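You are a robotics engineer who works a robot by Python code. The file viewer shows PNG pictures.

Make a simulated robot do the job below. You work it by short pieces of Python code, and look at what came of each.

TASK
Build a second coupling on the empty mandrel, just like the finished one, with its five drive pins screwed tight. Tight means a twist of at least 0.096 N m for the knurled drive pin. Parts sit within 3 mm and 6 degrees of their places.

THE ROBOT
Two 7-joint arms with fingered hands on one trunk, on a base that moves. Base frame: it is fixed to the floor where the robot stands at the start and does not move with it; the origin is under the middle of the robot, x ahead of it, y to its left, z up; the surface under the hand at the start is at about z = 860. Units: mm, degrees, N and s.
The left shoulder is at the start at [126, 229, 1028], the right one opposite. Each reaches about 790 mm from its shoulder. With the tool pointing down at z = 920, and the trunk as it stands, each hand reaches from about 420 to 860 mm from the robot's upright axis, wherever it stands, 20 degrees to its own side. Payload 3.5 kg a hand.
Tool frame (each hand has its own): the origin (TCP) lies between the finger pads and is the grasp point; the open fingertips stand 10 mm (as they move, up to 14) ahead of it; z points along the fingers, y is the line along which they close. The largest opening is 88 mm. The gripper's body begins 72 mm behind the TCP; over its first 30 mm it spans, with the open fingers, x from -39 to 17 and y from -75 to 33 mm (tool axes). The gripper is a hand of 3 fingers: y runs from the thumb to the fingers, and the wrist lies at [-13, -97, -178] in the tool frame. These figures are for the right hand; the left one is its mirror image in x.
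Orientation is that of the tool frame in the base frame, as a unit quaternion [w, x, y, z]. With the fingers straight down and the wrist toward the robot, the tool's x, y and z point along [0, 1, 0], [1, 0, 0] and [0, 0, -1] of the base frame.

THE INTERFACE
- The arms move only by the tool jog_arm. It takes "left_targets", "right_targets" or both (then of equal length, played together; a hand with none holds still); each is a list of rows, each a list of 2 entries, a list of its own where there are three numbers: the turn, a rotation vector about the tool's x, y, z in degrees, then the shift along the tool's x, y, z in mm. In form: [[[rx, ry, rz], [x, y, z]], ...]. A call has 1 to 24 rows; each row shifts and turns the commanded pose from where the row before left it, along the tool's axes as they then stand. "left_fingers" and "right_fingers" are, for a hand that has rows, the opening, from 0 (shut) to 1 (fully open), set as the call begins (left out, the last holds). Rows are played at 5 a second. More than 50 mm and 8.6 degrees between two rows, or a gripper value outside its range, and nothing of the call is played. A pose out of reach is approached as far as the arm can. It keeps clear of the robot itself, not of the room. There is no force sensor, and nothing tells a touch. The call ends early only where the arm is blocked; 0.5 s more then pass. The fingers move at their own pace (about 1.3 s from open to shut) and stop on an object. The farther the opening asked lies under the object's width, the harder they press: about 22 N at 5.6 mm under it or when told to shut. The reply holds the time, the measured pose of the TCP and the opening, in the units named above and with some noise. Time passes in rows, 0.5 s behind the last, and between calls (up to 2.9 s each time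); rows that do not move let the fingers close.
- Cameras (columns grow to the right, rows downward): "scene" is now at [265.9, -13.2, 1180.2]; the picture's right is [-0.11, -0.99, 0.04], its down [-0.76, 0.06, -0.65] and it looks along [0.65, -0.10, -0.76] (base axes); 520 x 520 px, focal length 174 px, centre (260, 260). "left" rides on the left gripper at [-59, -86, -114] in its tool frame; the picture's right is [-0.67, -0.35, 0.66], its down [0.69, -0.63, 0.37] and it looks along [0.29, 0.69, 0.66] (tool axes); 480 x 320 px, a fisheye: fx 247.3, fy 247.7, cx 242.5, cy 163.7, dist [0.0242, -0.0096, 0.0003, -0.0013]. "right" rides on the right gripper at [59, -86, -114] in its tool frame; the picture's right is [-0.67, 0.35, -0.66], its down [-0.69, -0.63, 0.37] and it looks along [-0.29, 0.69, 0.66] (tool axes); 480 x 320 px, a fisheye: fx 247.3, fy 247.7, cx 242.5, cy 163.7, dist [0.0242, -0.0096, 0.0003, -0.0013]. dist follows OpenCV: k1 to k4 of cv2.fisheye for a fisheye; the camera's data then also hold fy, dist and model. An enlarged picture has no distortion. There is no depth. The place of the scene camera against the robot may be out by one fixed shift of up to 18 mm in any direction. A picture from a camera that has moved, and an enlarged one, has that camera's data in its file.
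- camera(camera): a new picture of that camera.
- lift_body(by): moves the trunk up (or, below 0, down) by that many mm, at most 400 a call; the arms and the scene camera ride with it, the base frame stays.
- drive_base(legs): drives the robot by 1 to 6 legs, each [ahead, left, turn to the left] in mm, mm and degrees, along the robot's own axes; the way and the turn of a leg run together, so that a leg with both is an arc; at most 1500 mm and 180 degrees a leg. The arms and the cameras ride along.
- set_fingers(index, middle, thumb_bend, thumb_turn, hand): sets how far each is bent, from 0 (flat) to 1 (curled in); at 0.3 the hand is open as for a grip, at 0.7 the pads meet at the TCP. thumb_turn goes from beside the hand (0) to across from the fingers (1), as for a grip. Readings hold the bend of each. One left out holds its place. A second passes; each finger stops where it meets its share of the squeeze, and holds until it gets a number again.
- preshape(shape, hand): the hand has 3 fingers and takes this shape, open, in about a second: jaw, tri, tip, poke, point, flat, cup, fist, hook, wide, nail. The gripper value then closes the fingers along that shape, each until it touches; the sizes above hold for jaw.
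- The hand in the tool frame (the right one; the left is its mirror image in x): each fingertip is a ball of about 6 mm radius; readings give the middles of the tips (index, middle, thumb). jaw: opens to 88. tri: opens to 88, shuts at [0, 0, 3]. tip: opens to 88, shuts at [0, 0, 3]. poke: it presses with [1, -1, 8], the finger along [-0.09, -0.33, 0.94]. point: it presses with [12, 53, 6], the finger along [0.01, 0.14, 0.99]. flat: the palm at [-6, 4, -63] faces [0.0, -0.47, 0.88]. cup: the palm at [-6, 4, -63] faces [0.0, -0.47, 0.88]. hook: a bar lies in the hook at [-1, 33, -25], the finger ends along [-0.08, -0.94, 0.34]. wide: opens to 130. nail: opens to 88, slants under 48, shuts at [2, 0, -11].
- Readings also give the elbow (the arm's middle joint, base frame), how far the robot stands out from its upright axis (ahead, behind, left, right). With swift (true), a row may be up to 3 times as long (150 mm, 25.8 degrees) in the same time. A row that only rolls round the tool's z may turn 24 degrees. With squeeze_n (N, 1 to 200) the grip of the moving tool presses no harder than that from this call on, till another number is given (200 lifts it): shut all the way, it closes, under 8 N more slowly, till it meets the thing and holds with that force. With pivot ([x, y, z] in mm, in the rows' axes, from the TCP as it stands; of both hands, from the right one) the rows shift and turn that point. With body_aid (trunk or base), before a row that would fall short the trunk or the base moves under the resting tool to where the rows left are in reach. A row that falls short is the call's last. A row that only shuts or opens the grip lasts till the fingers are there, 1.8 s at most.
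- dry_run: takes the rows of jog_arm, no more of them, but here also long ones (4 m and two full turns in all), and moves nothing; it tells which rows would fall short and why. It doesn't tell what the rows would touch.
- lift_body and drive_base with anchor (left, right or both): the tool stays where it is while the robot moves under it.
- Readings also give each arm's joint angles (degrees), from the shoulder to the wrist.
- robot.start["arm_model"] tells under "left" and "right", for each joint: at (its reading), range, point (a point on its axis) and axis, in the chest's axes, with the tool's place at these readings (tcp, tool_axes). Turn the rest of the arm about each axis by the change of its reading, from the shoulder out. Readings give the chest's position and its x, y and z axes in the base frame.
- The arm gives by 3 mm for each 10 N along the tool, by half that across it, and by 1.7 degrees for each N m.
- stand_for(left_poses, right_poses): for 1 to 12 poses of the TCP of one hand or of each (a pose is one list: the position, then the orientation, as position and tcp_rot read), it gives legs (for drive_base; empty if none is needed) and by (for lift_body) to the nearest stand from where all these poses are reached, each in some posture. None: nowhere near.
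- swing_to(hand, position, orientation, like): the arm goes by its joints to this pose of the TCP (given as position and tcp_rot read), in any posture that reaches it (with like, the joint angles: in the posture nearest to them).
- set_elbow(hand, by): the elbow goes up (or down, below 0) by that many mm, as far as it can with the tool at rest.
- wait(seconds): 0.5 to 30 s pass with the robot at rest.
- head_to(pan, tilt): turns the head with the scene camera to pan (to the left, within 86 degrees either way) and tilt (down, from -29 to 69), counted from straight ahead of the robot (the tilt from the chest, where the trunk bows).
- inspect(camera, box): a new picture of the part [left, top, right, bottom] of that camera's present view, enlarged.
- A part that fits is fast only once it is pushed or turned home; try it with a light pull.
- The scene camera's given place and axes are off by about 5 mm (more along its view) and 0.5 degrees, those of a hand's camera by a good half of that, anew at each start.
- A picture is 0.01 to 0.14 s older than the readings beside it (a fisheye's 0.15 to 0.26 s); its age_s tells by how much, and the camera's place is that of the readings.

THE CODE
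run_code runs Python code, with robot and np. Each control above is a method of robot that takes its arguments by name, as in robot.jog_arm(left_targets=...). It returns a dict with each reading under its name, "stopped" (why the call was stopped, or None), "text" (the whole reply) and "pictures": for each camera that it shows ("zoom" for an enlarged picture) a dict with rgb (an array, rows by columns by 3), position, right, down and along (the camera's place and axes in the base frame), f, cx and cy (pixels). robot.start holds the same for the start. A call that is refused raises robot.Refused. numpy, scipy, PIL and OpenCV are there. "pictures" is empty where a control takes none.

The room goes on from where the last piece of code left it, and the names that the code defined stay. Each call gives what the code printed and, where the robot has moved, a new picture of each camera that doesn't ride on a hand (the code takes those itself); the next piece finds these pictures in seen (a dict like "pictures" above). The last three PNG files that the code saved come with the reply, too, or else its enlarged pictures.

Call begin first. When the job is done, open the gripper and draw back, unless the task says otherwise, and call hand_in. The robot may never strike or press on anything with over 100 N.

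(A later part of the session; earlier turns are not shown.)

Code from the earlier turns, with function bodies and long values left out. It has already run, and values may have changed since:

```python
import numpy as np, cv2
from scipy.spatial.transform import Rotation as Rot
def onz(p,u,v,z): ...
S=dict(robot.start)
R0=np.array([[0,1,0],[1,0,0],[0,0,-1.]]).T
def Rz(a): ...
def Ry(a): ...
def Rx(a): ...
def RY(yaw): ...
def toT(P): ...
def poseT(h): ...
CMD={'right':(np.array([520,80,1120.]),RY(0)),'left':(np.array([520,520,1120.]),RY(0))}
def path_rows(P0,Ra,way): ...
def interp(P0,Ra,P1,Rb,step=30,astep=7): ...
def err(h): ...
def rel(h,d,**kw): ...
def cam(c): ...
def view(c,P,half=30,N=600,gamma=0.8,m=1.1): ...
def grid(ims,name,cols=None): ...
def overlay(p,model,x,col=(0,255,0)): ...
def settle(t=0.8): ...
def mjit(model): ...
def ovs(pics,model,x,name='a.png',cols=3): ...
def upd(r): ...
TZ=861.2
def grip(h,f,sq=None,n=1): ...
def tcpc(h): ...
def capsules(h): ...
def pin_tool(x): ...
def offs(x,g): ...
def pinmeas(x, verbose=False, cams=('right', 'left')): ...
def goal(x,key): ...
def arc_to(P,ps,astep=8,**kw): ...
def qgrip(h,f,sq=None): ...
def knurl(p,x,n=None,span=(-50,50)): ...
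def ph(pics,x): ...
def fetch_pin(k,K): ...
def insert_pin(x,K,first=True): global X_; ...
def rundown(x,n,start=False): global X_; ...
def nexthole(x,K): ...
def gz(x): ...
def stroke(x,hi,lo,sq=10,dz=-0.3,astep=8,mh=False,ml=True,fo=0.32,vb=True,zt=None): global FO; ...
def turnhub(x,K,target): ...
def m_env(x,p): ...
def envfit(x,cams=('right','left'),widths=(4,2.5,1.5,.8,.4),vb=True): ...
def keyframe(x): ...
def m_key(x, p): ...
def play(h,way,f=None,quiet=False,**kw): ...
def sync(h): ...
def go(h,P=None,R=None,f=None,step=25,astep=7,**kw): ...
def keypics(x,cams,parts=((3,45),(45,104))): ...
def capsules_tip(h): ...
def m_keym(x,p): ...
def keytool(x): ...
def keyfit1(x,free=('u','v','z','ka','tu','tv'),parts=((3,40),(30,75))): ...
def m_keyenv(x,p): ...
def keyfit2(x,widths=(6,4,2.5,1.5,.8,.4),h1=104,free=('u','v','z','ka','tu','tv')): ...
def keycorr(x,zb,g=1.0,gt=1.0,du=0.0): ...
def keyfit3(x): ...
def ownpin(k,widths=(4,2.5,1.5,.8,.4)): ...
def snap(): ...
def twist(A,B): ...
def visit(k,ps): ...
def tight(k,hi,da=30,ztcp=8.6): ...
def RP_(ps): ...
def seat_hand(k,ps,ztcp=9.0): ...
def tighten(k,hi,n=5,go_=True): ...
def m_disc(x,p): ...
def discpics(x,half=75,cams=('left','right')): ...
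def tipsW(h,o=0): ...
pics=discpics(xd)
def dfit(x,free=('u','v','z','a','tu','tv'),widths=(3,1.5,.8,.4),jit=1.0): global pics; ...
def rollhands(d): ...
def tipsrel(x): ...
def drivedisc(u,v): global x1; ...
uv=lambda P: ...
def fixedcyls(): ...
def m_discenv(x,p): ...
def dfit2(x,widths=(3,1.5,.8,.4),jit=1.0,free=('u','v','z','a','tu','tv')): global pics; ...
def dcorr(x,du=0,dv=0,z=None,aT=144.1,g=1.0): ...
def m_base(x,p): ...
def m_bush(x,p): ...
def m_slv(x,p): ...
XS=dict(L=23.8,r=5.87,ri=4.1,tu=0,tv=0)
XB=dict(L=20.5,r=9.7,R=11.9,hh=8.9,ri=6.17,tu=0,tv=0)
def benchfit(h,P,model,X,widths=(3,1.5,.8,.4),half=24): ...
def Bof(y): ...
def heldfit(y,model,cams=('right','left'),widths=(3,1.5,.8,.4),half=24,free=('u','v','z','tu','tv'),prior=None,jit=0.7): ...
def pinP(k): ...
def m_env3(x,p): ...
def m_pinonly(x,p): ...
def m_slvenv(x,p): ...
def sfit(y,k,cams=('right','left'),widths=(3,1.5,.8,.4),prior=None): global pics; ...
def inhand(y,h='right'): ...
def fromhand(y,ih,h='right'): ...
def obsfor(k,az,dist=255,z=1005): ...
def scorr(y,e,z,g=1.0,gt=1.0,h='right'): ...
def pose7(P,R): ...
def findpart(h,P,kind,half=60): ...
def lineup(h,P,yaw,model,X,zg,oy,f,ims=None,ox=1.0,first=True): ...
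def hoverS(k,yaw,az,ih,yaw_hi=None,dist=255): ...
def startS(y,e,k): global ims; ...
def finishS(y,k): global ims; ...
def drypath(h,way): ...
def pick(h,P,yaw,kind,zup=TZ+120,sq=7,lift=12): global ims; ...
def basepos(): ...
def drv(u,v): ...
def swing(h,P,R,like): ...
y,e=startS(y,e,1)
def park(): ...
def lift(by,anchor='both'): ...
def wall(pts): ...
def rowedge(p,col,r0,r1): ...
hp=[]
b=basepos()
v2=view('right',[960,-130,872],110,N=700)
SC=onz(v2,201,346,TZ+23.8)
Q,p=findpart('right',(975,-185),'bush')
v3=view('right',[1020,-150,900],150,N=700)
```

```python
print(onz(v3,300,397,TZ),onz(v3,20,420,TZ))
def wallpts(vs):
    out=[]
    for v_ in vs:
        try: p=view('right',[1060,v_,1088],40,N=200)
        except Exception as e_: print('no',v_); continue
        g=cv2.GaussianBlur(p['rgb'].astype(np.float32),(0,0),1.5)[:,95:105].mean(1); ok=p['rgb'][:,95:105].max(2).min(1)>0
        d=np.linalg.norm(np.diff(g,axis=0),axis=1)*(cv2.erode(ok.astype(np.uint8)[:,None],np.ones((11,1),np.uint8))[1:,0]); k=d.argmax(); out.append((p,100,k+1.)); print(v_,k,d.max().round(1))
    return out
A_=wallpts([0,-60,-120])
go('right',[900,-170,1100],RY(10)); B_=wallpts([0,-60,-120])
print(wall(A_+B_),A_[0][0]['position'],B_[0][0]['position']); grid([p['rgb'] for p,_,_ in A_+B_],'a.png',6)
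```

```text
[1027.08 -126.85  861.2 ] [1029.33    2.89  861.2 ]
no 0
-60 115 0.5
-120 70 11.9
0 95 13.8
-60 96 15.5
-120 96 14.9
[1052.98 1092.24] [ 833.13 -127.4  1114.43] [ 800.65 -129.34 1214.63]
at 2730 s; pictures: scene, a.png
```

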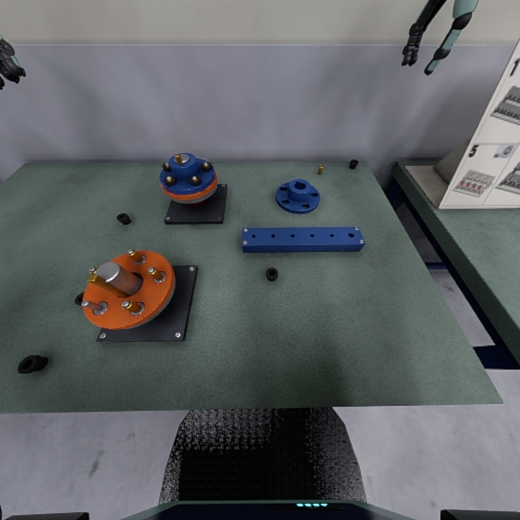

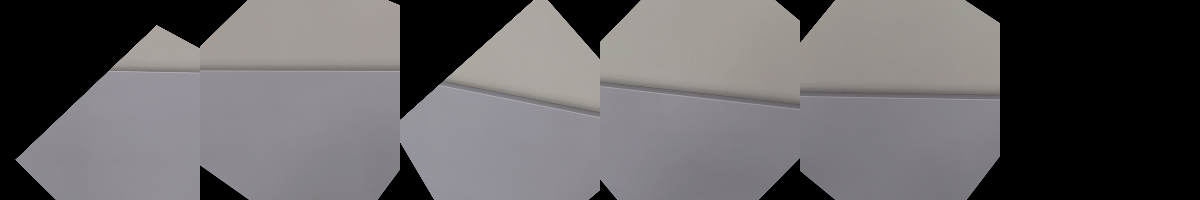

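```python
print(wall([A_[1],B_[1],B_[2]]))
sv={k:S[k] for k in ('right_fingertips',)}
caps=capsules('right'); P0,R0_=poseT('right')
for yw in (0,20,40,60):
    Rn=RY(yw); ext=max(max((Rn@(R0_.T@(A-P0)))[0]+r,(Rn@(R0_.T@(B-P0)))[0]+r) for A,B,r in caps); print(yw,round(ext,1),drypath('right',[([992,-192,985],Rn),([992,-192,878],Rn)])[1][:80])
```

```text
[1035.39 1101.22]
0 51.0 every row is in reach
20 49.5 right hand would fall short: row 3, 4 (row 3: the arm is stretched; short by 23.
40 45.2 right hand would fall short: row 3, 4, 5 (row 3: the arm is stretched; short by 
60 38.5 right hand would fall short: row 2, 3, 4, 5 (row 2: the arm is stretched; short
at 2730 s; pictures: scene
```

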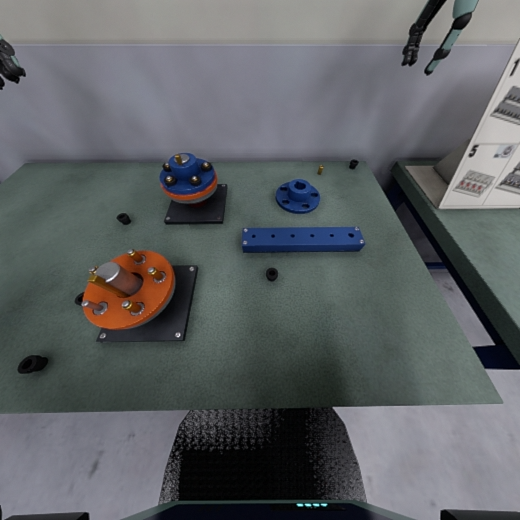

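```python
def lineup(h,P,yaw,model,X,zg,oy,f,ims=None,ox=1.5,first=True):
    R=RY(yaw) if np.isscalar(yaw) else yaw; sg=1 if h=='right' else -1; off=lambda: -R@np.array([sg*ox,oy,0]); y=dict(X,u=P[0],v=P[1],z=TZ)
    if first:
        go(h,np.array([P[0],P[1],TZ+50])+off(),R,f=f,step=12)
        y,p=benchfit(h,P,model,X)
        if ims is not None: ims.append(overlay(p,mjit(model),y))
        go(h,Bof(y)+off()+[0,0,zg+8],R,step=6)
    for it in range(5):
        y,p=benchfit(h,Bof(y),model,X,widths=(3,2,1,.5)); e=Bof(y)+off()+[0,0,zg]-tcpc(h); print(' e',e.round(2))
        if np.abs(e[:2]).max()<0.8 and abs(e[2])<1.0 or it==4: break
        rel(h,e*(1 if it==0 else 0.75),step=3,quiet=True)
    if ims is not None: ims.append(overlay(p,mjit(model),y))
    return y
RW=Ry(-10)@RY(0); print(RW[:,2])
go('right',[950,-190,990],RW,f=0.40); go('right',[975,-192,925],RW,step=12)
y,p=benchfit('right',[991,-192],m_bush,XB); ims=[overlay(p,mjit(m_bush),y)]
print(S['right_fingertips'])
y=lineup('right',Bof(y),RW,m_bush,XB,18.8,2.0,0.40,ims,ox=0.5)
ims.append(view('right',tcpc('right')+[20,0,20],70,N=500)['rgb']); ims.append(view('scene',tcpc('right')+[10,0,20],70,N=500)['rgb']); grid(ims,'a.png',3); print(err('right'),S['right_fingertips'])
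```

```text
[ 0.17  0.   -0.98]
bench [ 991.03 -193.15  860.64] [68] 0.044
[[7.5, 23.8, 3.1], [-7.0, 24.6, 3.0], [0.6, -24.3, 2.8]]
bench [ 990.16 -192.91  860.67] [55] 0.043
bench [ 989.74 -193.5   860.44] [58] 0.038
 e [ 0.7   0.23 -7.96]
bench [ 990.55 -192.34  860.01] [53] 0.058
 e [ 0.42 -0.16 -0.19]
(array([ 1.1 ,  0.57, -1.86]), array([ 0.29,  0.04, -0.18])) [[7.5, 23.8, 3.1], [-7.0, 24.6, 3.0], [0.6, -24.3, 2.8]]
at 2742 s; pictures: scene, a.png
```

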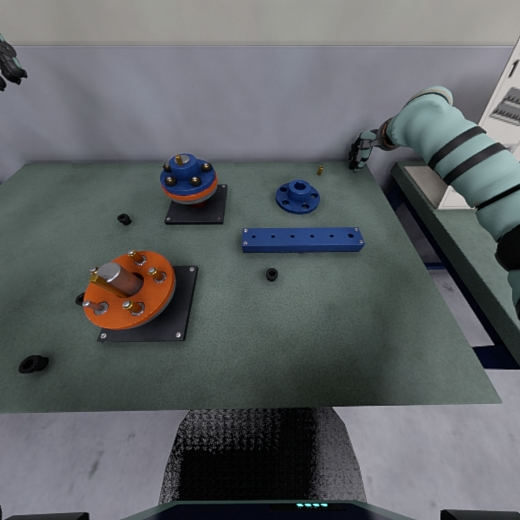

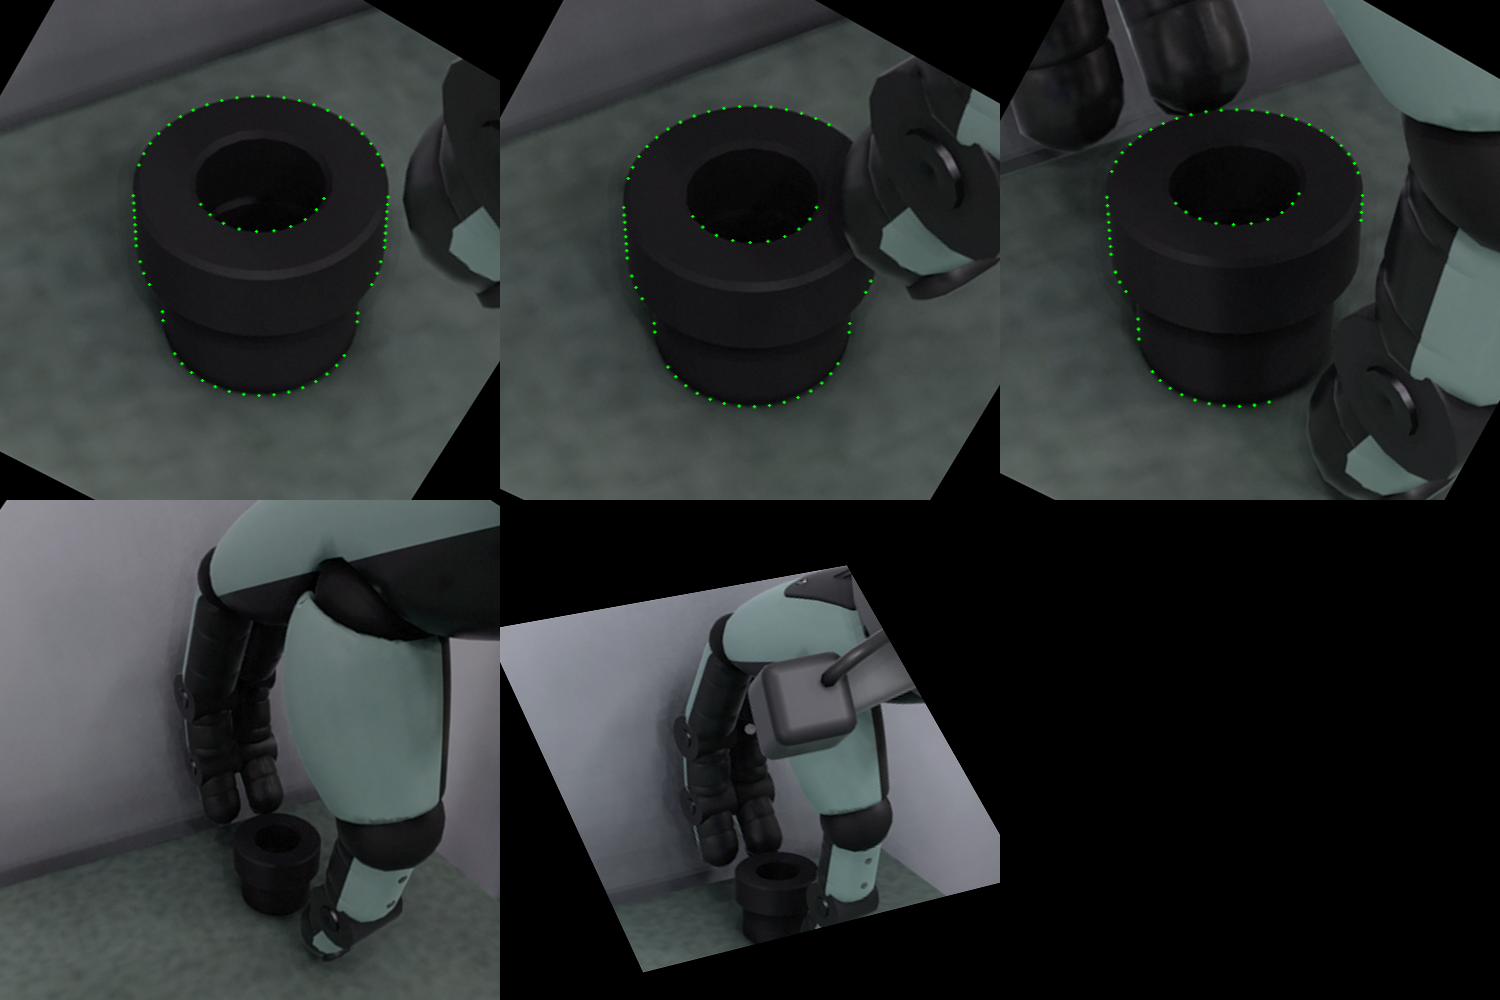

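```python
tz=tcpc('right')[2]-y['z']; grip('right',0,8); rel('right',[-6,0,12],step=3,quiet=True); settle()
B=tcpc('right')+[0,0,-tz]; yb,ps=heldfit(dict(y,u=B[0],v=B[1],z=B[2]),m_bush,cams=('right',),jit=0.01,prior=dict(z=(B[2],0.7),tu=(0,5),tv=(0,3)))
print(S['right_fingertips']); grid([overlay(ps[0],mjit(m_bush),yb),view('right',B+[0,0,10],40,N=500)['rgb']],'a.png',2)
```

```text
grip right 0 w 18.1 [[7.0, 15.8, 3.3], [-8.1, 14.4, 2.7], [0.1, -14.8, 2.7]] 
{'u': 984.29, 'v': -193.93, 'z': 871.67, 'tu': -3.06, 'tv': -0.35} med 0.065 [43] off [[-0.0, -0.0, -0.0]]
[[6.8, 15.3, 3.3], [-8.1, 14.4, 2.7], [0.1, -15.2, 1.8]]
at 2746 s; pictures: scene, a.png
```

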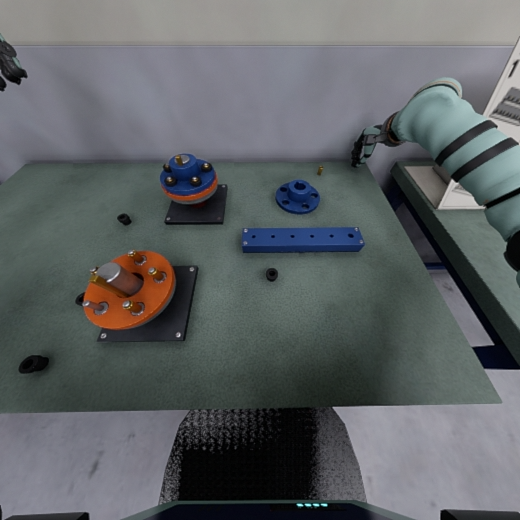

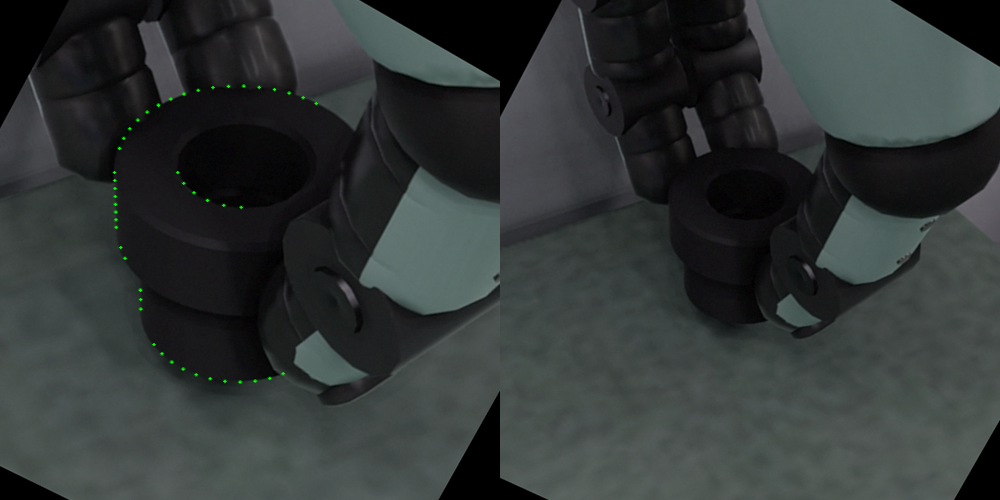

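```python
go('right',[950,-190,935],step=12)
cand=None
for P in([620,-120],[640,-160],[660,-175],[700,-178]):
    tx=drypath('right',[([P[0],P[1],935],RW),([P[0],P[1],878],RW)])[1]; print(P,tx[:150])
    if cand is None and tx.startswith('every'): cand=P
go('right',[800,-170,940],step=20); go('right',[cand[0],cand[1],935],step=20); go('right',[cand[0],cand[1],TZ+tz+6],step=8)
e=TZ+tz+0.3-tcpc('right')[2]; rel('right',[0,0,e],step=2,quiet=True); settle(); print(tcpc('right'),S['right_joint angles'])
qgrip('right',0.42); settle(); go('right',CMD['right'][0]+[0,0,40],step=8)
yb,p=benchfit('right',tcpc('right'),m_bush,XB); BUSH_FAR=Bof(yb); grid([overlay(p,mjit(m_bush),yb)],'a.png',1)
```

```text
[620, -120] right hand would fall short: row 5, 6 (row 5: joint 4 at its end (1 is at the shoulder); short by 54.0 mm and 0.0 degrees; the last pose is in reach w
[640, -160] right hand would fall short: row 5, 6 (row 5: joint 4 at its end (1 is at the shoulder); short by 27.0 mm and 0.0 degrees; the last pose is in reach w
[660, -175] every row is in reach
[700, -178] every row is in reach
Traceback (most recent call last):
  File "code210", line 6, in <module>
    go('right',[800,-170,940],step=20); go('right',[cand[0],cand[1],935],step=20); go('right',[cand[0],cand[1],TZ+tz+6],step=8)
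                                                                                   ~~^^^^^^^^^^^^^^^^^^^^^^^^^^^^^^^^^^^^^^^^^^
  File "code112", line 24, in go
    sync(h); move(h,P,R,f,step,astep,quiet=True,**kw); sync(h)
             ~~~~^^^^^^^^^^^^^^^^^^^^^^^^^^^^^^^^^^^^
  File "code12", line 31, in move
    return play(h,interp(*CMD[h],P,R,step,astep),f,quiet,**kw)
  File "code112", line 15, in play
    CMD[h]=poseT(h); raise RuntimeError('move off: %s %s %s'%(r['stopped'],e,odd))
                     ^^^^^^^^^^^^^^^^^^^^^^^^^^^^^^^^^^^^^^^^^^^^^^^^^^^^^^^^^^^^^
RuntimeError: move off: None (array([-1.81, -0.89, 26.95]), array([ 0.35,  0.96, -0.17])) []
at 2759 s; pictures: scene
```

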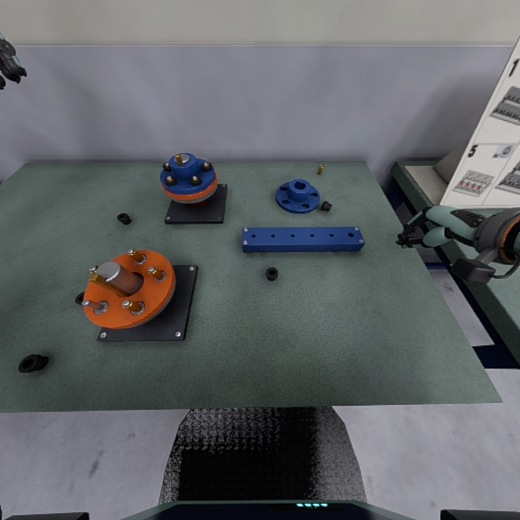

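```python
print(S['right_fingertips'],S['right_joint angles'],poseT('right'),S['right_elbow'])
p=cam('scene'); Q=onz(p,326.5,206.5,872); print(Q)
grid([view('scene',Q,60,N=600)['rgb'],view('right',Q+[25,0,0],80,N=600)['rgb'],view('right',tcpc('right'),50,N=600)['rgb']],'a.png',3)
```

```text
[[8.3, 4.5, 2.9], [-7.2, 1.6, 2.9], [1.1, -0.8, 2.4]] [27.7, 146.8, -10.1, 144.3, 69.1, -31.0, 103.5] (array([ 658.19, -175.89,  912.8 ]), array([[ 0.  ,  0.99,  0.16],
       [ 1.  , -0.  ,  0.01],
       [ 0.01,  0.16, -0.99]])) [186.0, -410.5, 1245.7]
[784.54 -64.03 872.  ]
at 2759 s; pictures: a.png
```

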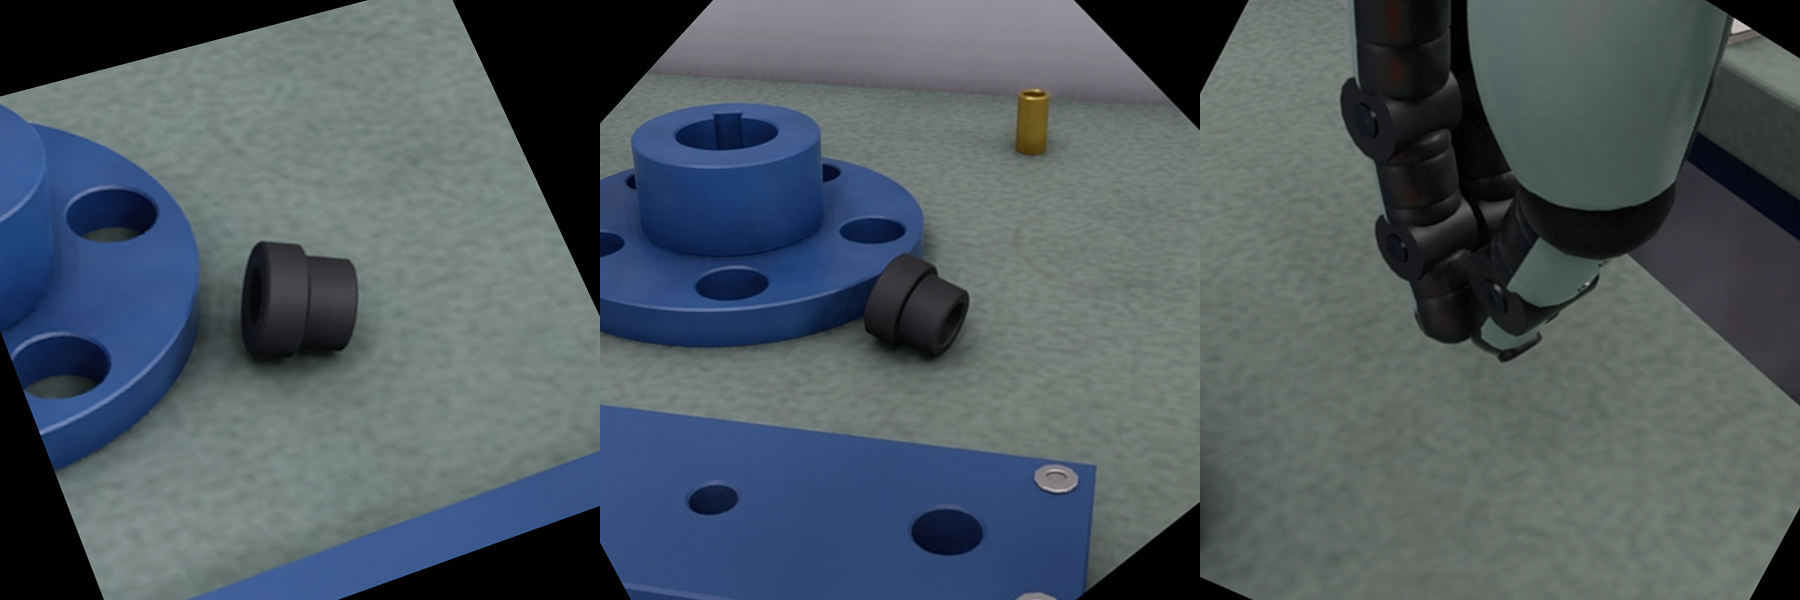

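```python
sync('right')
print(drypath('right',[([720,-170,950],RW),([850,-130,985],RY(0)),([960,-84,985],RY(0)),([960,-84,878],RY(0))]))
go('right',[720,-170,950],RW,f=0.33,step=12); go('right',[850,-130,985],RY(0))
print(S['right_joint angles'])
def pick(h,P,yaw,kind,zup=TZ+120,sq=7,lift=12):
    global ims
    model,X,zg,oy,f,ox=(m_slv,XS,19,1.0,0.33,1.8) if kind=='slv' else (m_bush,XB,ZGB,OYB,0.45,0.5)
    ims=[]; R=RY(yaw); sg=1 if h=='right' else -1
    go(h,np.array([P[0],P[1],zup])+R@[-sg*12,-8,0],R,f=f); Q,p=findpart(h,P,kind); ims.append(p['rgb'])
    if Q is None: grid(ims,'a.png',1); raise RuntimeError('not found')
    y=lineup(h,Q,yaw,model,X,zg,oy,f,ims,ox=ox); tz=tcpc(h)[2]-y['z']
    grip(h,0,sq); rel(h,[0,0,lift],step=3,quiet=True); settle()
    ims.append(view(h,tcpc(h)-[0,0,8],24,N=500)['rgb']); print(S[h+'_fingertips'])
    grid(ims,'a.png',4); return np.array([0,-1.2,tz+0.3]),np.array([0,0,-1.])
ih=pick('right',SC,0,'slv')
```

```text
(9, 'right hand would fall short: row 5, 6, 7, 8, 9 (row 5: joint 2 at its end (1 is at the shoulder); short by 6.0 mm and 0.0 degrees; another posture of the arm reaches the last pose; with body_aid the robot looks for a place from which the rows are in reach)')
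[-52.5, 146.0, 89.4, 83.0, 110.5, -79.2, 66.7]
Traceback (most recent call last):
  File "code212", line 9, in pick
    go(h,np.array([P[0],P[1],zup])+R@[-sg*12,-8,0],R,f=f); Q,p=findpart(h,P,kind); ims.append(p['rgb'])
    ~~^^^^^^^^^^^^^^^^^^^^^^^^^^^^^^^^^^^^^^^^^^^^^^^^^^^
  File "code112", line 24, in go
    sync(h); move(h,P,R,f,step,astep,quiet=True,**kw); sync(h)
             ~~~~^^^^^^^^^^^^^^^^^^^^^^^^^^^^^^^^^^^^
  File "code12", line 31, in move
    return play(h,interp(*CMD[h],P,R,step,astep),f,quiet,**kw)
  File "code112", line 15, in play
    CMD[h]=poseT(h); raise RuntimeError('move off: %s %s %s'%(r['stopped'],e,odd))
                     ^^^^^^^^^^^^^^^^^^^^^^^^^^^^^^^^^^^^^^^^^^^^^^^^^^^^^^^^^^^^^
RuntimeError: move off: None (array([-105.11,  -33.59,    5.4 ]), array([-0.06, -0.1 ,  0.21])) []
at 2768 s; pictures: scene
```

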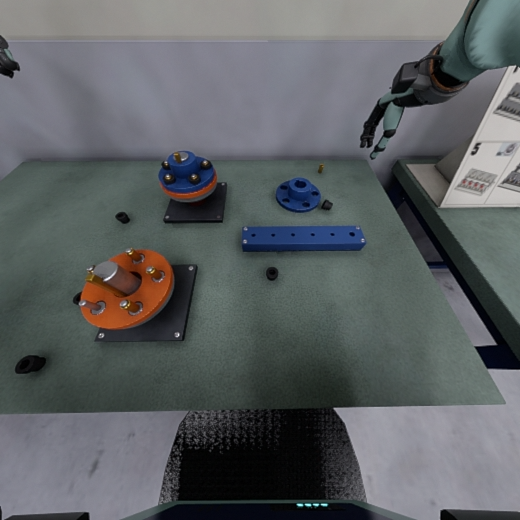

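```python
sync('right'); print(S['right_joint angles'],S['right_elbow'],toT(S['right_elbow']))
drv(70,105)
P=CMD['right'][0]; print(P,drypath('right',[(P+[-20,0,120],CMD['right'][1])]))
```

```text
[-52.5, 146.0, 89.4, 83.0, 110.5, -79.2, 66.7] [355.1, -479.9, 1129.2] [ 513.32 -304.8  1129.2 ]
drive None [102.6  70.3 -22.5] [ 67.34 104.57   0.  ]
(array([ 4.52, -5.09,  0.12]), array([-0.15,  0.14,  0.23])) (array([ 3.28, -5.17, -1.3 ]), array([ 0.1 , -0.06, -0.36]))
[ 716.63 -118.66  985.7 ] (2, 'right hand would fall short: row 1, 2 (row 1: joint 2 at its end (1 is at the shoulder); short by 15.0 mm and 0.0 degrees; another posture of the arm reaches the last pose; with body_aid the robot looks for a place from which the rows are in reach)')
at 2771 s; pictures: scene
```

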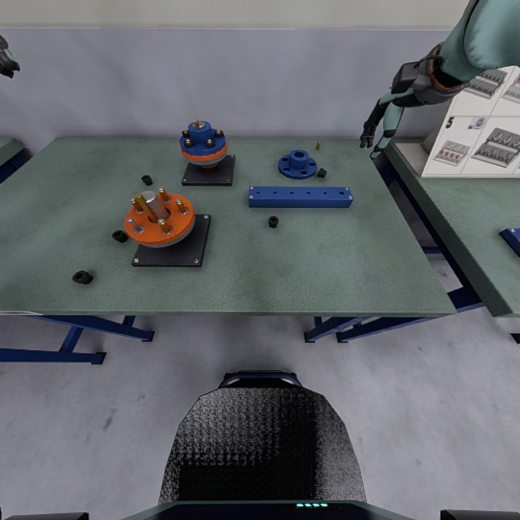

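```python
r=upd(robot.lift_body(by=240)); settle()
for h in('left','right'): CMD[h]=poseT(h)
print(r['stopped'],CMD['left'][0],CMD['right'][0],S['chest position'],S['left_joint angles'],S['right_joint angles'])
b=basepos()
swing('right',b+[560,-200,1200],Rx(15)@RY(10),[75,75,-60,105,95,-65,70])
print(drypath('left',[(b+[560,260,1130],Rx(-20)@RY(-10))]),drypath('right',[(b+[590,-200,1100],Rx(15)@RY(10))]))
```

```text
None [ 582.59  375.29 1369.1 ] [ 612.5  -119.59 1407.8 ] [89.2, 74.7, 1261.8] [90.1, 78.3, -46.6, 87.1, 129.0, -93.3, 61.3] [-49.9, 146.6, 85.5, 81.9, 112.2, -77.6, 65.3]
right None [78.3, 69.8, -58.1, 97.2, 102.5, -70.5, 63.1] (array([ 0.89, -0.41,  0.5 ]), array([ 0.28,  0.2 , -0.2 ])) [151.5, -446.0, 1312.5]
(4, 'every row is in reach') (2, 'every row is in reach')
at 2780 s; pictures: scene
```

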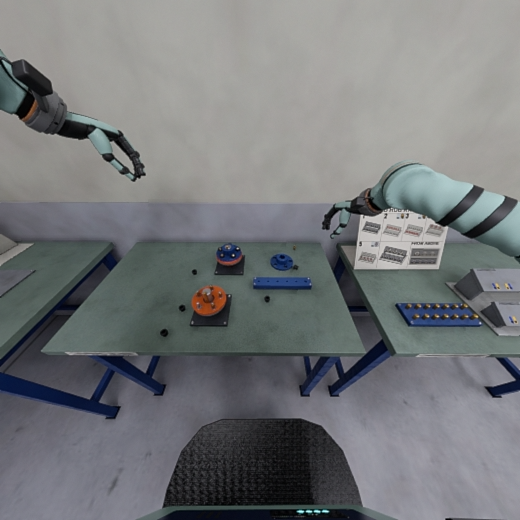

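```python
_go=go
def go(h,P=None,R=None,f=None,step=25,astep=7,**kw):
    P_=CMD[h][0].copy() if P is None else np.array(P,float); R_=CMD[h][1] if R is None else R
    if np.linalg.norm(P_-CMD[h][0])>25 or np.linalg.norm(Rot.from_matrix(R_@CMD[h][1].T).as_rotvec(degrees=True))>8:
        sync(h); w=interp(*CMD[h],P_,R_,40,9)[:24]; tx=robot.dry_run(**{h+'_targets':path_rows(*CMD[h],w)})['text']
        if not tx.startswith('every'): raise RuntimeError('dry: '+tx[:400])
    return _go(h,P,R,f,step,astep,**kw)
go('left',b+[560,260,1130],Rx(-20)@RY(-10)); go('right',b+[620,-200,1100],Rx(15)@RY(10))
lift(-240)
drv(200,130)
ih=pick('right',SC,0,'slv'); print(S['right_joint angles'])
```

```text
left (array([-1.24,  0.44,  2.47]), array([0.24, 0.16, 0.01]))
right (array([-0.58,  0.98,  0.9 ]), array([-0.04,  0.08,  0.04]))
None [172.1, 42.1, 1004.9] [ 142.34  105.5  1004.9 ] [0.3077, -0.1266, 0.943] [-99.0, 356.0] [108.3, 85.9, -41.1, 92.7, 135.2, -102.9, 69.4] [114.9, 74.3, -53.0, 87.5, 123.6, -97.6, 69.4] [551.1, 398.2, 1101.5] [247.2, -460.0, 1109.1]
drive None [237.1  41.7 -22.6] [202.41 130.32   0.  ]
(array([-0.73, -0.22, -1.02]), array([0.21, 0.35, 0.24])) (array([-0.03,  0.31,  0.3 ]), array([-0.04,  0.08,  0.14]))
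found (np.float64(0.39330146899263624), array([960.47, -83.73, 873.2 ]), np.float64(198.71999999999997))
bench [959.   -82.15 860.84] [85] 0.053
bench [960.54 -83.91 860.97] [84] 0.052
 e [ 2.41 -1.14 -8.15]
bench [959.34 -83.12 860.68] [82] 0.061
 e [-0.89 -0.79 -0.34]
bench [958.13 -83.63 860.17] [81] 0.044
 e [-1.13  0.51  1.55]
bench [959.38 -82.94 860.79] [75] 0.062
 e [ 0.5  -0.49 -0.64]
grip right 0 w 4.0 [[8.6, 2.7, 2.8], [-6.9, 9.2, 2.8], [0.3, -8.5, 1.7]] 
[[8.6, 2.7, 2.8], [-6.9, 9.2, 2.8], [0.3, -8.5, 1.7]]
[100.6, 54.2, -61.9, 66.9, 89.9, -81.8, 60.6]
at 2809 s; pictures: scene, a.png
```

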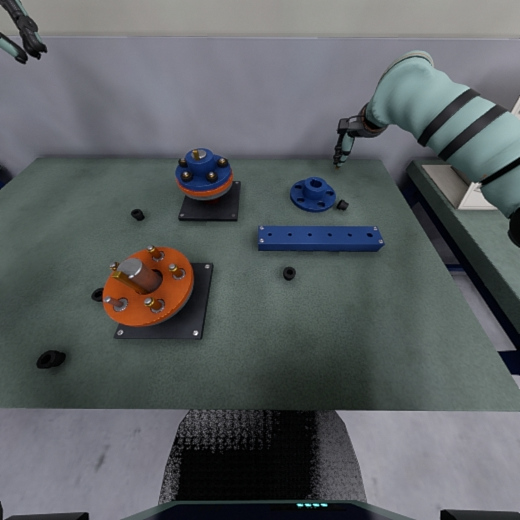

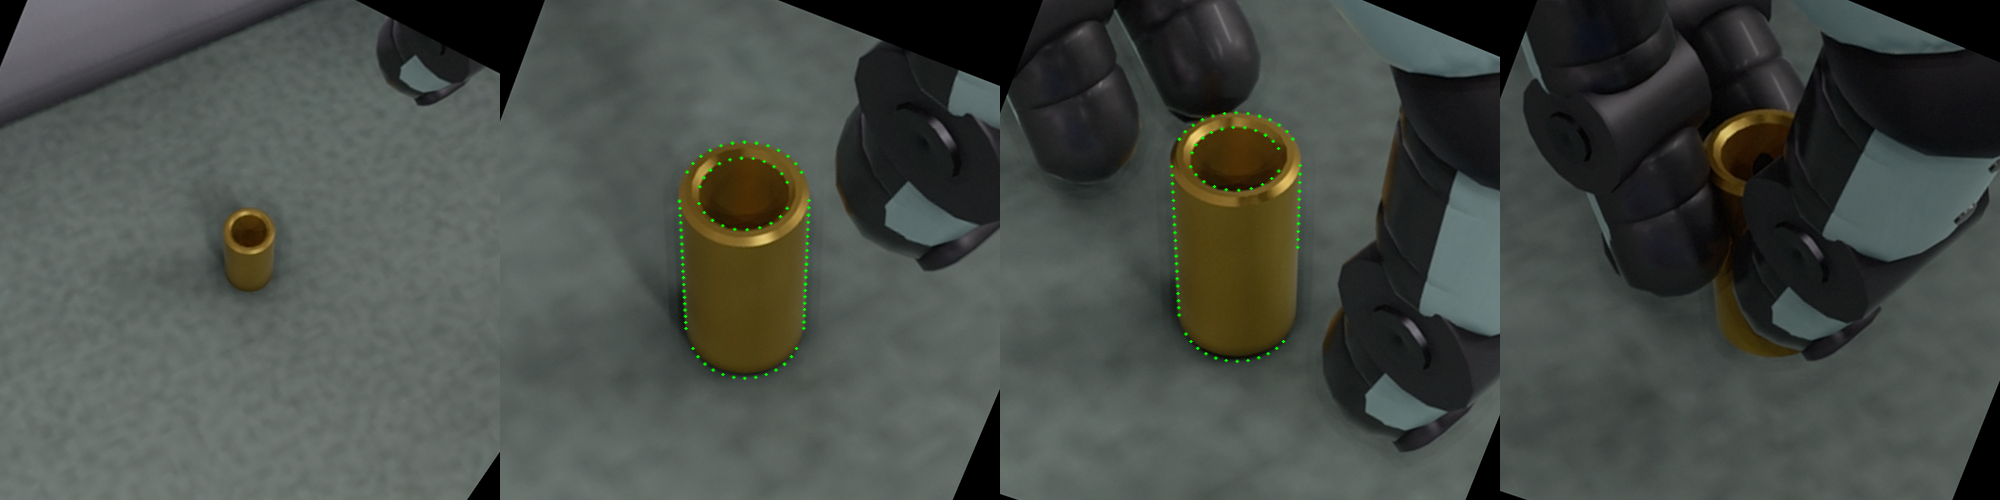

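```python
for tr in range(3):
    ft=S['right_fingertips']
    if abs(ft[0][1]-ft[1][1])<3.5: break
    rel('right',[0,0,-11],step=2,quiet=True); settle(); qgrip('right',0.33); settle(); sync('right')
    ims=[]; P=tcpc('right')+[0,-2.5,0]
    y=lineup('right',P,0,m_slv,XS,19,1.0,0.33,ims,ox=2.3,first=False); tz=tcpc('right')[2]-y['z']
    grip('right',0,7); rel('right',[0,0,12],step=3,quiet=True); settle(); print(S['right_fingertips'])
ims.append(view('right',tcpc('right')-[0,0,8],24,N=500)['rgb']); grid(ims,'a.png',3); ih=(np.array([0.3,-1.2,tz]),np.array([0,0,-1.]))
```

```text
bench [957.27 -88.4  860.68] [73] 0.077
 e [-2.38 -5.9  -2.44]
bench [955.95 -88.81 860.74] [86] 0.067
 e [-0.18  0.81  0.62]
bench [957.12 -88.42 860.55] [81] 0.062
 e [ 0.14 -0.14  0.43]
grip right 0 w 1.7 [[8.2, 5.1, 4.3], [-6.8, 8.7, 3.1], [-0.9, -10.0, 2.8]] 
[[8.2, 5.1, 4.3], [-6.8, 8.7, 3.1], [-0.2, -9.9, 3.5]]
bench [953.53 -91.11 860.74] [69] 0.079
 e [-2.07 -2.25 -0.98]
bench [953.62 -91.06 860.65] [85] 0.069
 e [-0.21  0.06  0.13]
grip right 0 w 4.7 [[6.6, 11.0, 2.7], [-7.9, 2.4, 2.1], [0.0, -8.3, 2.6]] 
[[8.1, 10.1, 2.7], [-7.7, 3.2, 2.5], [-0.2, -8.2, 2.4]]
bench [952.71 -90.65 861.44] [46] 0.15
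 e [-2.17 -0.39 -0.18]
bench [953.69 -91.19 860.93] [82] 0.063
 e [ 0.63  1.45 -0.89]
bench [953.17 -89.73 860.52] [84] 0.064
 e [-0.06  0.46  0.3 ]
grip right 0 w 0.6 [[6.7, 3.4, 4.0], [-8.3, 6.3, 2.7], [-1.5, -12.1, 3.0]] 
[[6.7, 3.4, 4.0], [-6.7, 6.5, 2.9], [-0.5, -10.9, 2.7]]
at 2843 s; pictures: scene, a.png
```

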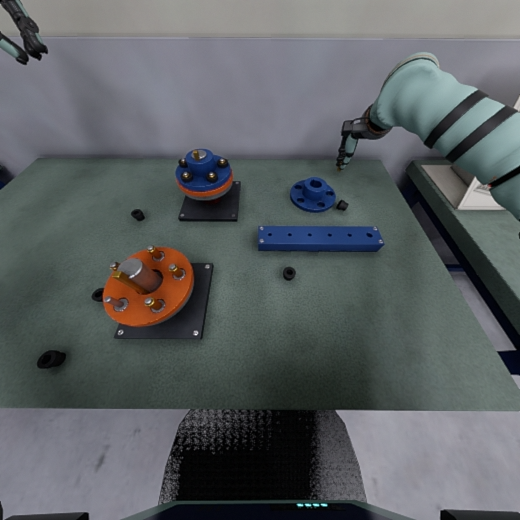

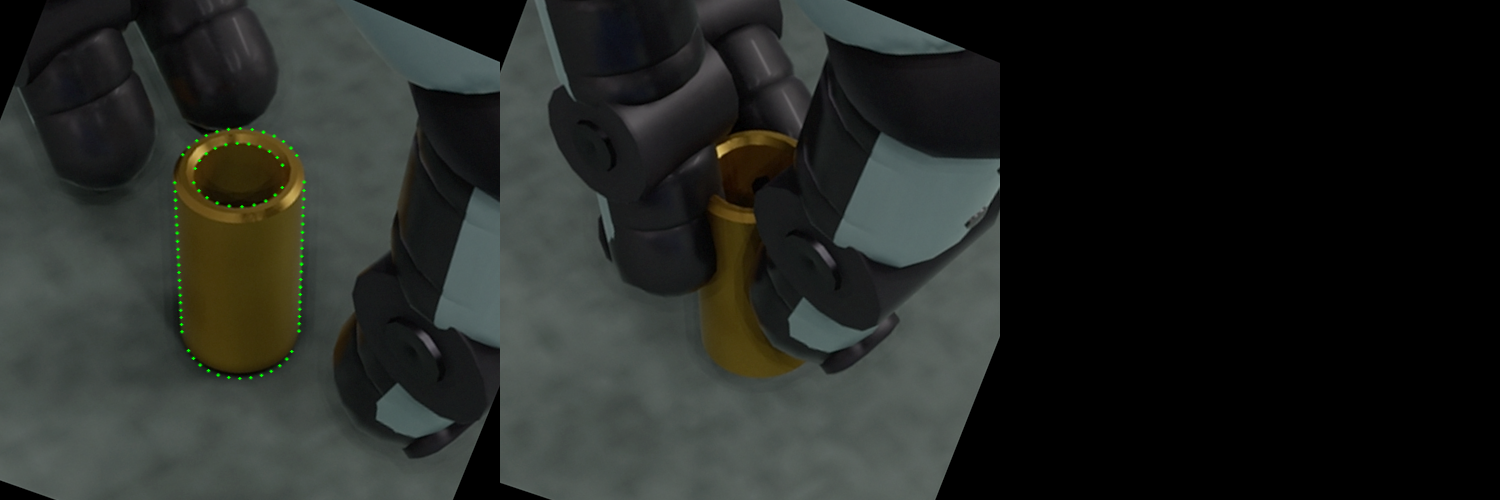

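```python
go('right',CMD['right'][0]+[-30,0,90],step=12); go('right',basepos()+[630,-210,1070],RY(5),step=15); print(S['right_fingertips'])
drv(105,135); lift(240); print(S['right_fingertips'])
go('right',basepos()+[520,-200,1060],RY(20),step=15); drv(105,380); print(S['right_fingertips'])
P,R=obsfor(2,105); go('left',P+[0,30,60],R)
y,e=hoverS(2,50,105,ih); ovs(pics,m_slvenv,y,cols=2); print(S['right_joint angles'],S['left_joint angles'])
```

```text
[[7.5, 2.6, 3.9], [-7.2, 6.9, 3.8], [-0.2, -10.7, 3.3]]
drive None [150.3  82.9 -22. ] [106.43 134.67   0.  ]
(array([ 1.4 , -5.05, -0.12]), array([ 0.31,  0.3 , -0.25])) (array([-2.84, -4.53, -0.75]), array([-0.06, -0.1 , -0.62]))
left (array([-0.62, -0.16, -0.01]), array([ 0.31,  0.3 , -0.25]))
right (array([ 0.23, -0.26,  0.25]), array([-0.06, -0.1 , -0.62]))
None [136.0, 88.3, 1260.8] [  91.16  134.1  1260.8 ] [0.0386, -0.0154, 0.9991] [-338.0, 117.0] [61.4, 72.7, -49.6, 95.1, 102.5, -60.3, 47.9] [76.0, 53.7, -68.5, 79.8, 82.0, -69.1, 63.1] [530.9, 447.0, 1261.0] [268.8, -400.6, 1259.7]
[[7.0, 1.6, 2.9], [-6.9, 2.3, 1.2], [0.1, -5.0, 1.5]]
drive None [242.  306.3 -22.1] [104.39 376.15   0.  ]
(array([0.55, 3.12, 0.09]), array([ 0.31,  0.3 , -0.15])) (array([ 2.06,  3.12, -0.7 ]), array([ 0.21, -0.09,  0.31]))
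[[7.0, 1.6, 2.9], [-6.9, 2.3, 1.2], [0.1, -5.0, 1.5]]
{'u': 536.99, 'v': 327.87, 'z': 967.39, 'tu': 0.58, 'tv': -2.02, 'pu': 536.73, 'pv': 327.91, 'ah': -1.86} med 0.139 [45, 141, 80, 123] off [[0.1, 0.7, 1.3], [-0.1, 2.7, 0.8]]
  to pin [-0.26  0.04] gap 4.24 inhand [-0.6 -2.3 22.3]
{'u': 537.05, 'v': 327.87, 'z': 967.14, 'tu': 0.47, 'tv': -2.29, 'pu': 536.6, 'pv': 327.92, 'ah': -1.89} med 0.088 [45, 159, 82, 133] off [[0.4, 0.7, 1.1], [0.2, 1.6, 0.8]]
  to pin [-0.45  0.06] gap 3.99 inhand [-0.8 -2.  22.7]
[64.7, 50.3, -71.2, 114.6, 70.7, -61.8, 51.2] [29.1, 39.4, -34.3, 92.5, 122.4, -53.8, -52.3]
at 2879 s; pictures: scene, a.png
```

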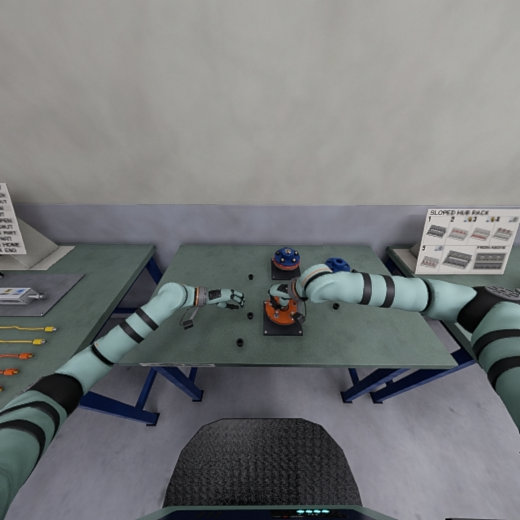

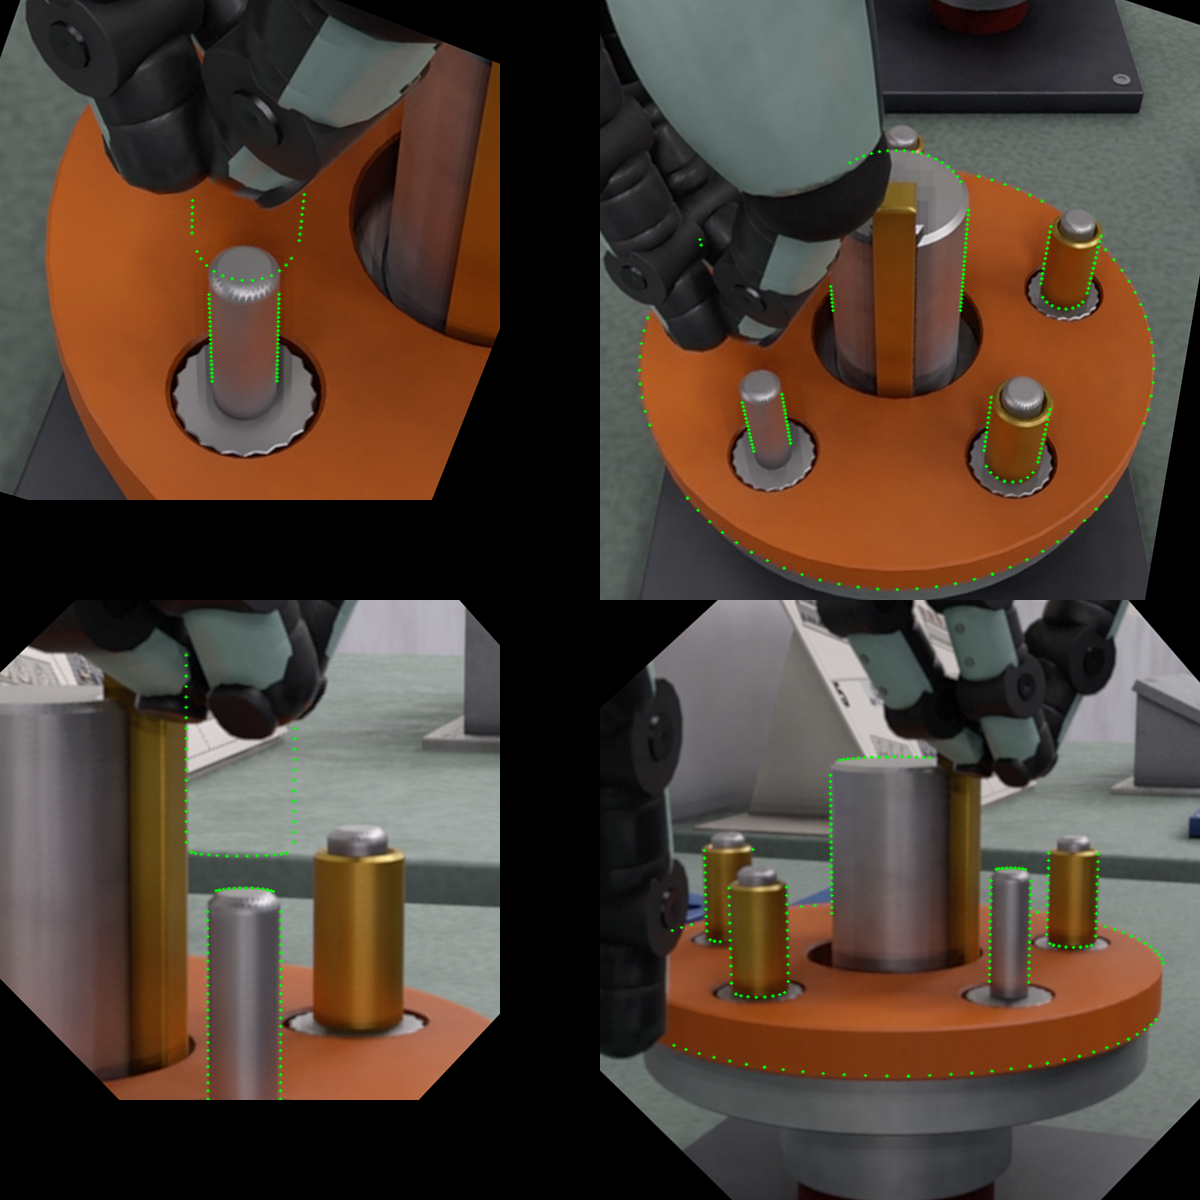

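```python
go('right',CMD['right'][0]*[1,1,0]+[0,0,1050],step=12); go('right',basepos()+[450,-150,1150],Rx(15)@RY(20))
upd(robot.head_to(pan=-35,tilt=45)); settle()
grid([view('scene',[740,-80,861],200,N=900)['rgb'],view('scene',[520,-80,861],200,N=900)['rgb']],'a.png',2)
```

```text
at 2887 s; pictures: scene, a.png
```

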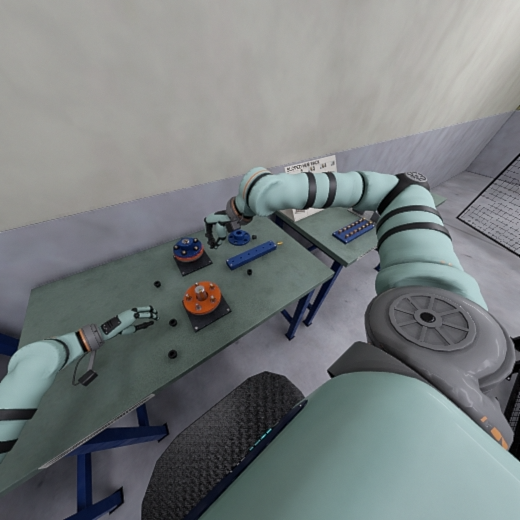

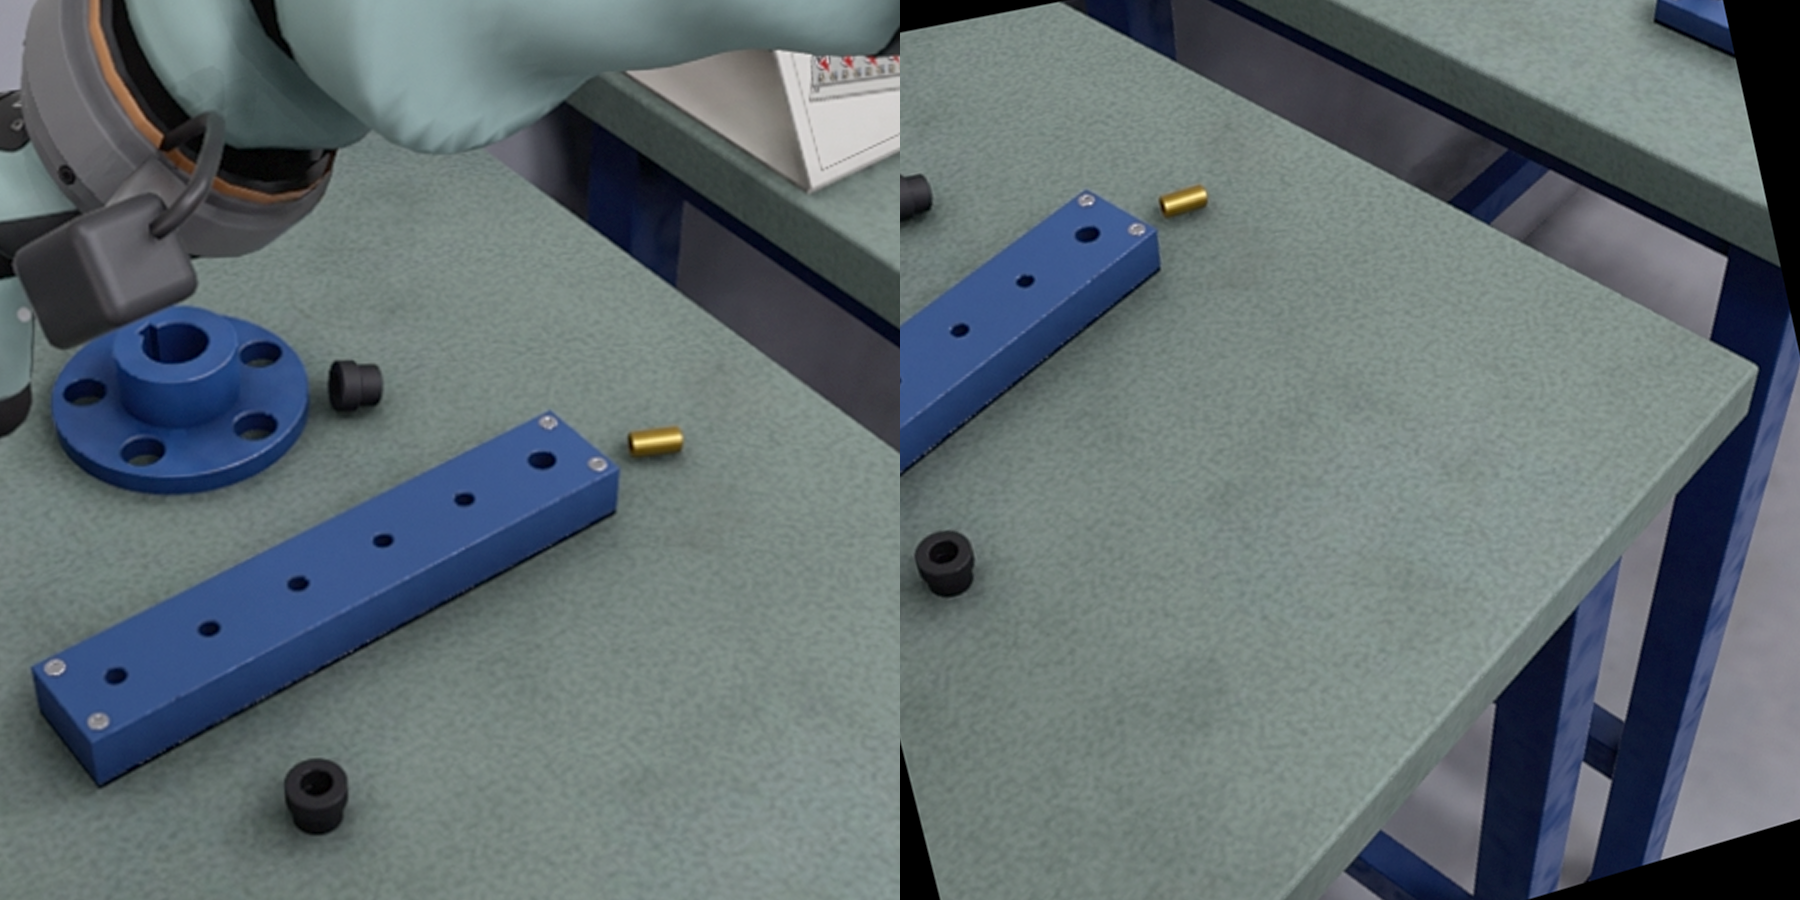

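```python
p=view('scene',[740,-80,861],200,N=900); E1=onz(p,634,444,TZ+6); E2=onz(p,679,438,TZ+6); print(E1,E2)
upd(robot.head_to(pan=0,tilt=50))
park(); drv(125,110)
upd(robot.preshape(shape='tip',hand='right')); sync('right')
Cs=0.5*(E1+E2)+[12,-4,0]
go('right',Cs+[-10,-25,110],Rz(-15)@Rx(35)@R0,f=0.3)
v1=view('right',Cs,50,N=600); v2=view('scene',Cs,50,N=600); grid([v1['rgb'],v2['rgb']],'a.png',2)
```

```text
[ 689.27 -143.47  867.2 ] [ 680.5  -162.11  867.2 ]
[48.8, 71.1, -44.8, 116.9, 82.6, -58.5, 64.4] [62.8, 75.4, -61.1, 114.9, 80.5, -56.7, 72.7]
drive None [156.  54. -22.] [122.88 110.23   0.  ]
(array([1.  , 3.19, 0.5 ]), array([ 0.16,  0.05, -0.01])) (array([ 2.73,  1.54, -0.3 ]), array([ 0.17, -0.11,  0.56]))
at 2907 s; pictures: scene, a.png
```

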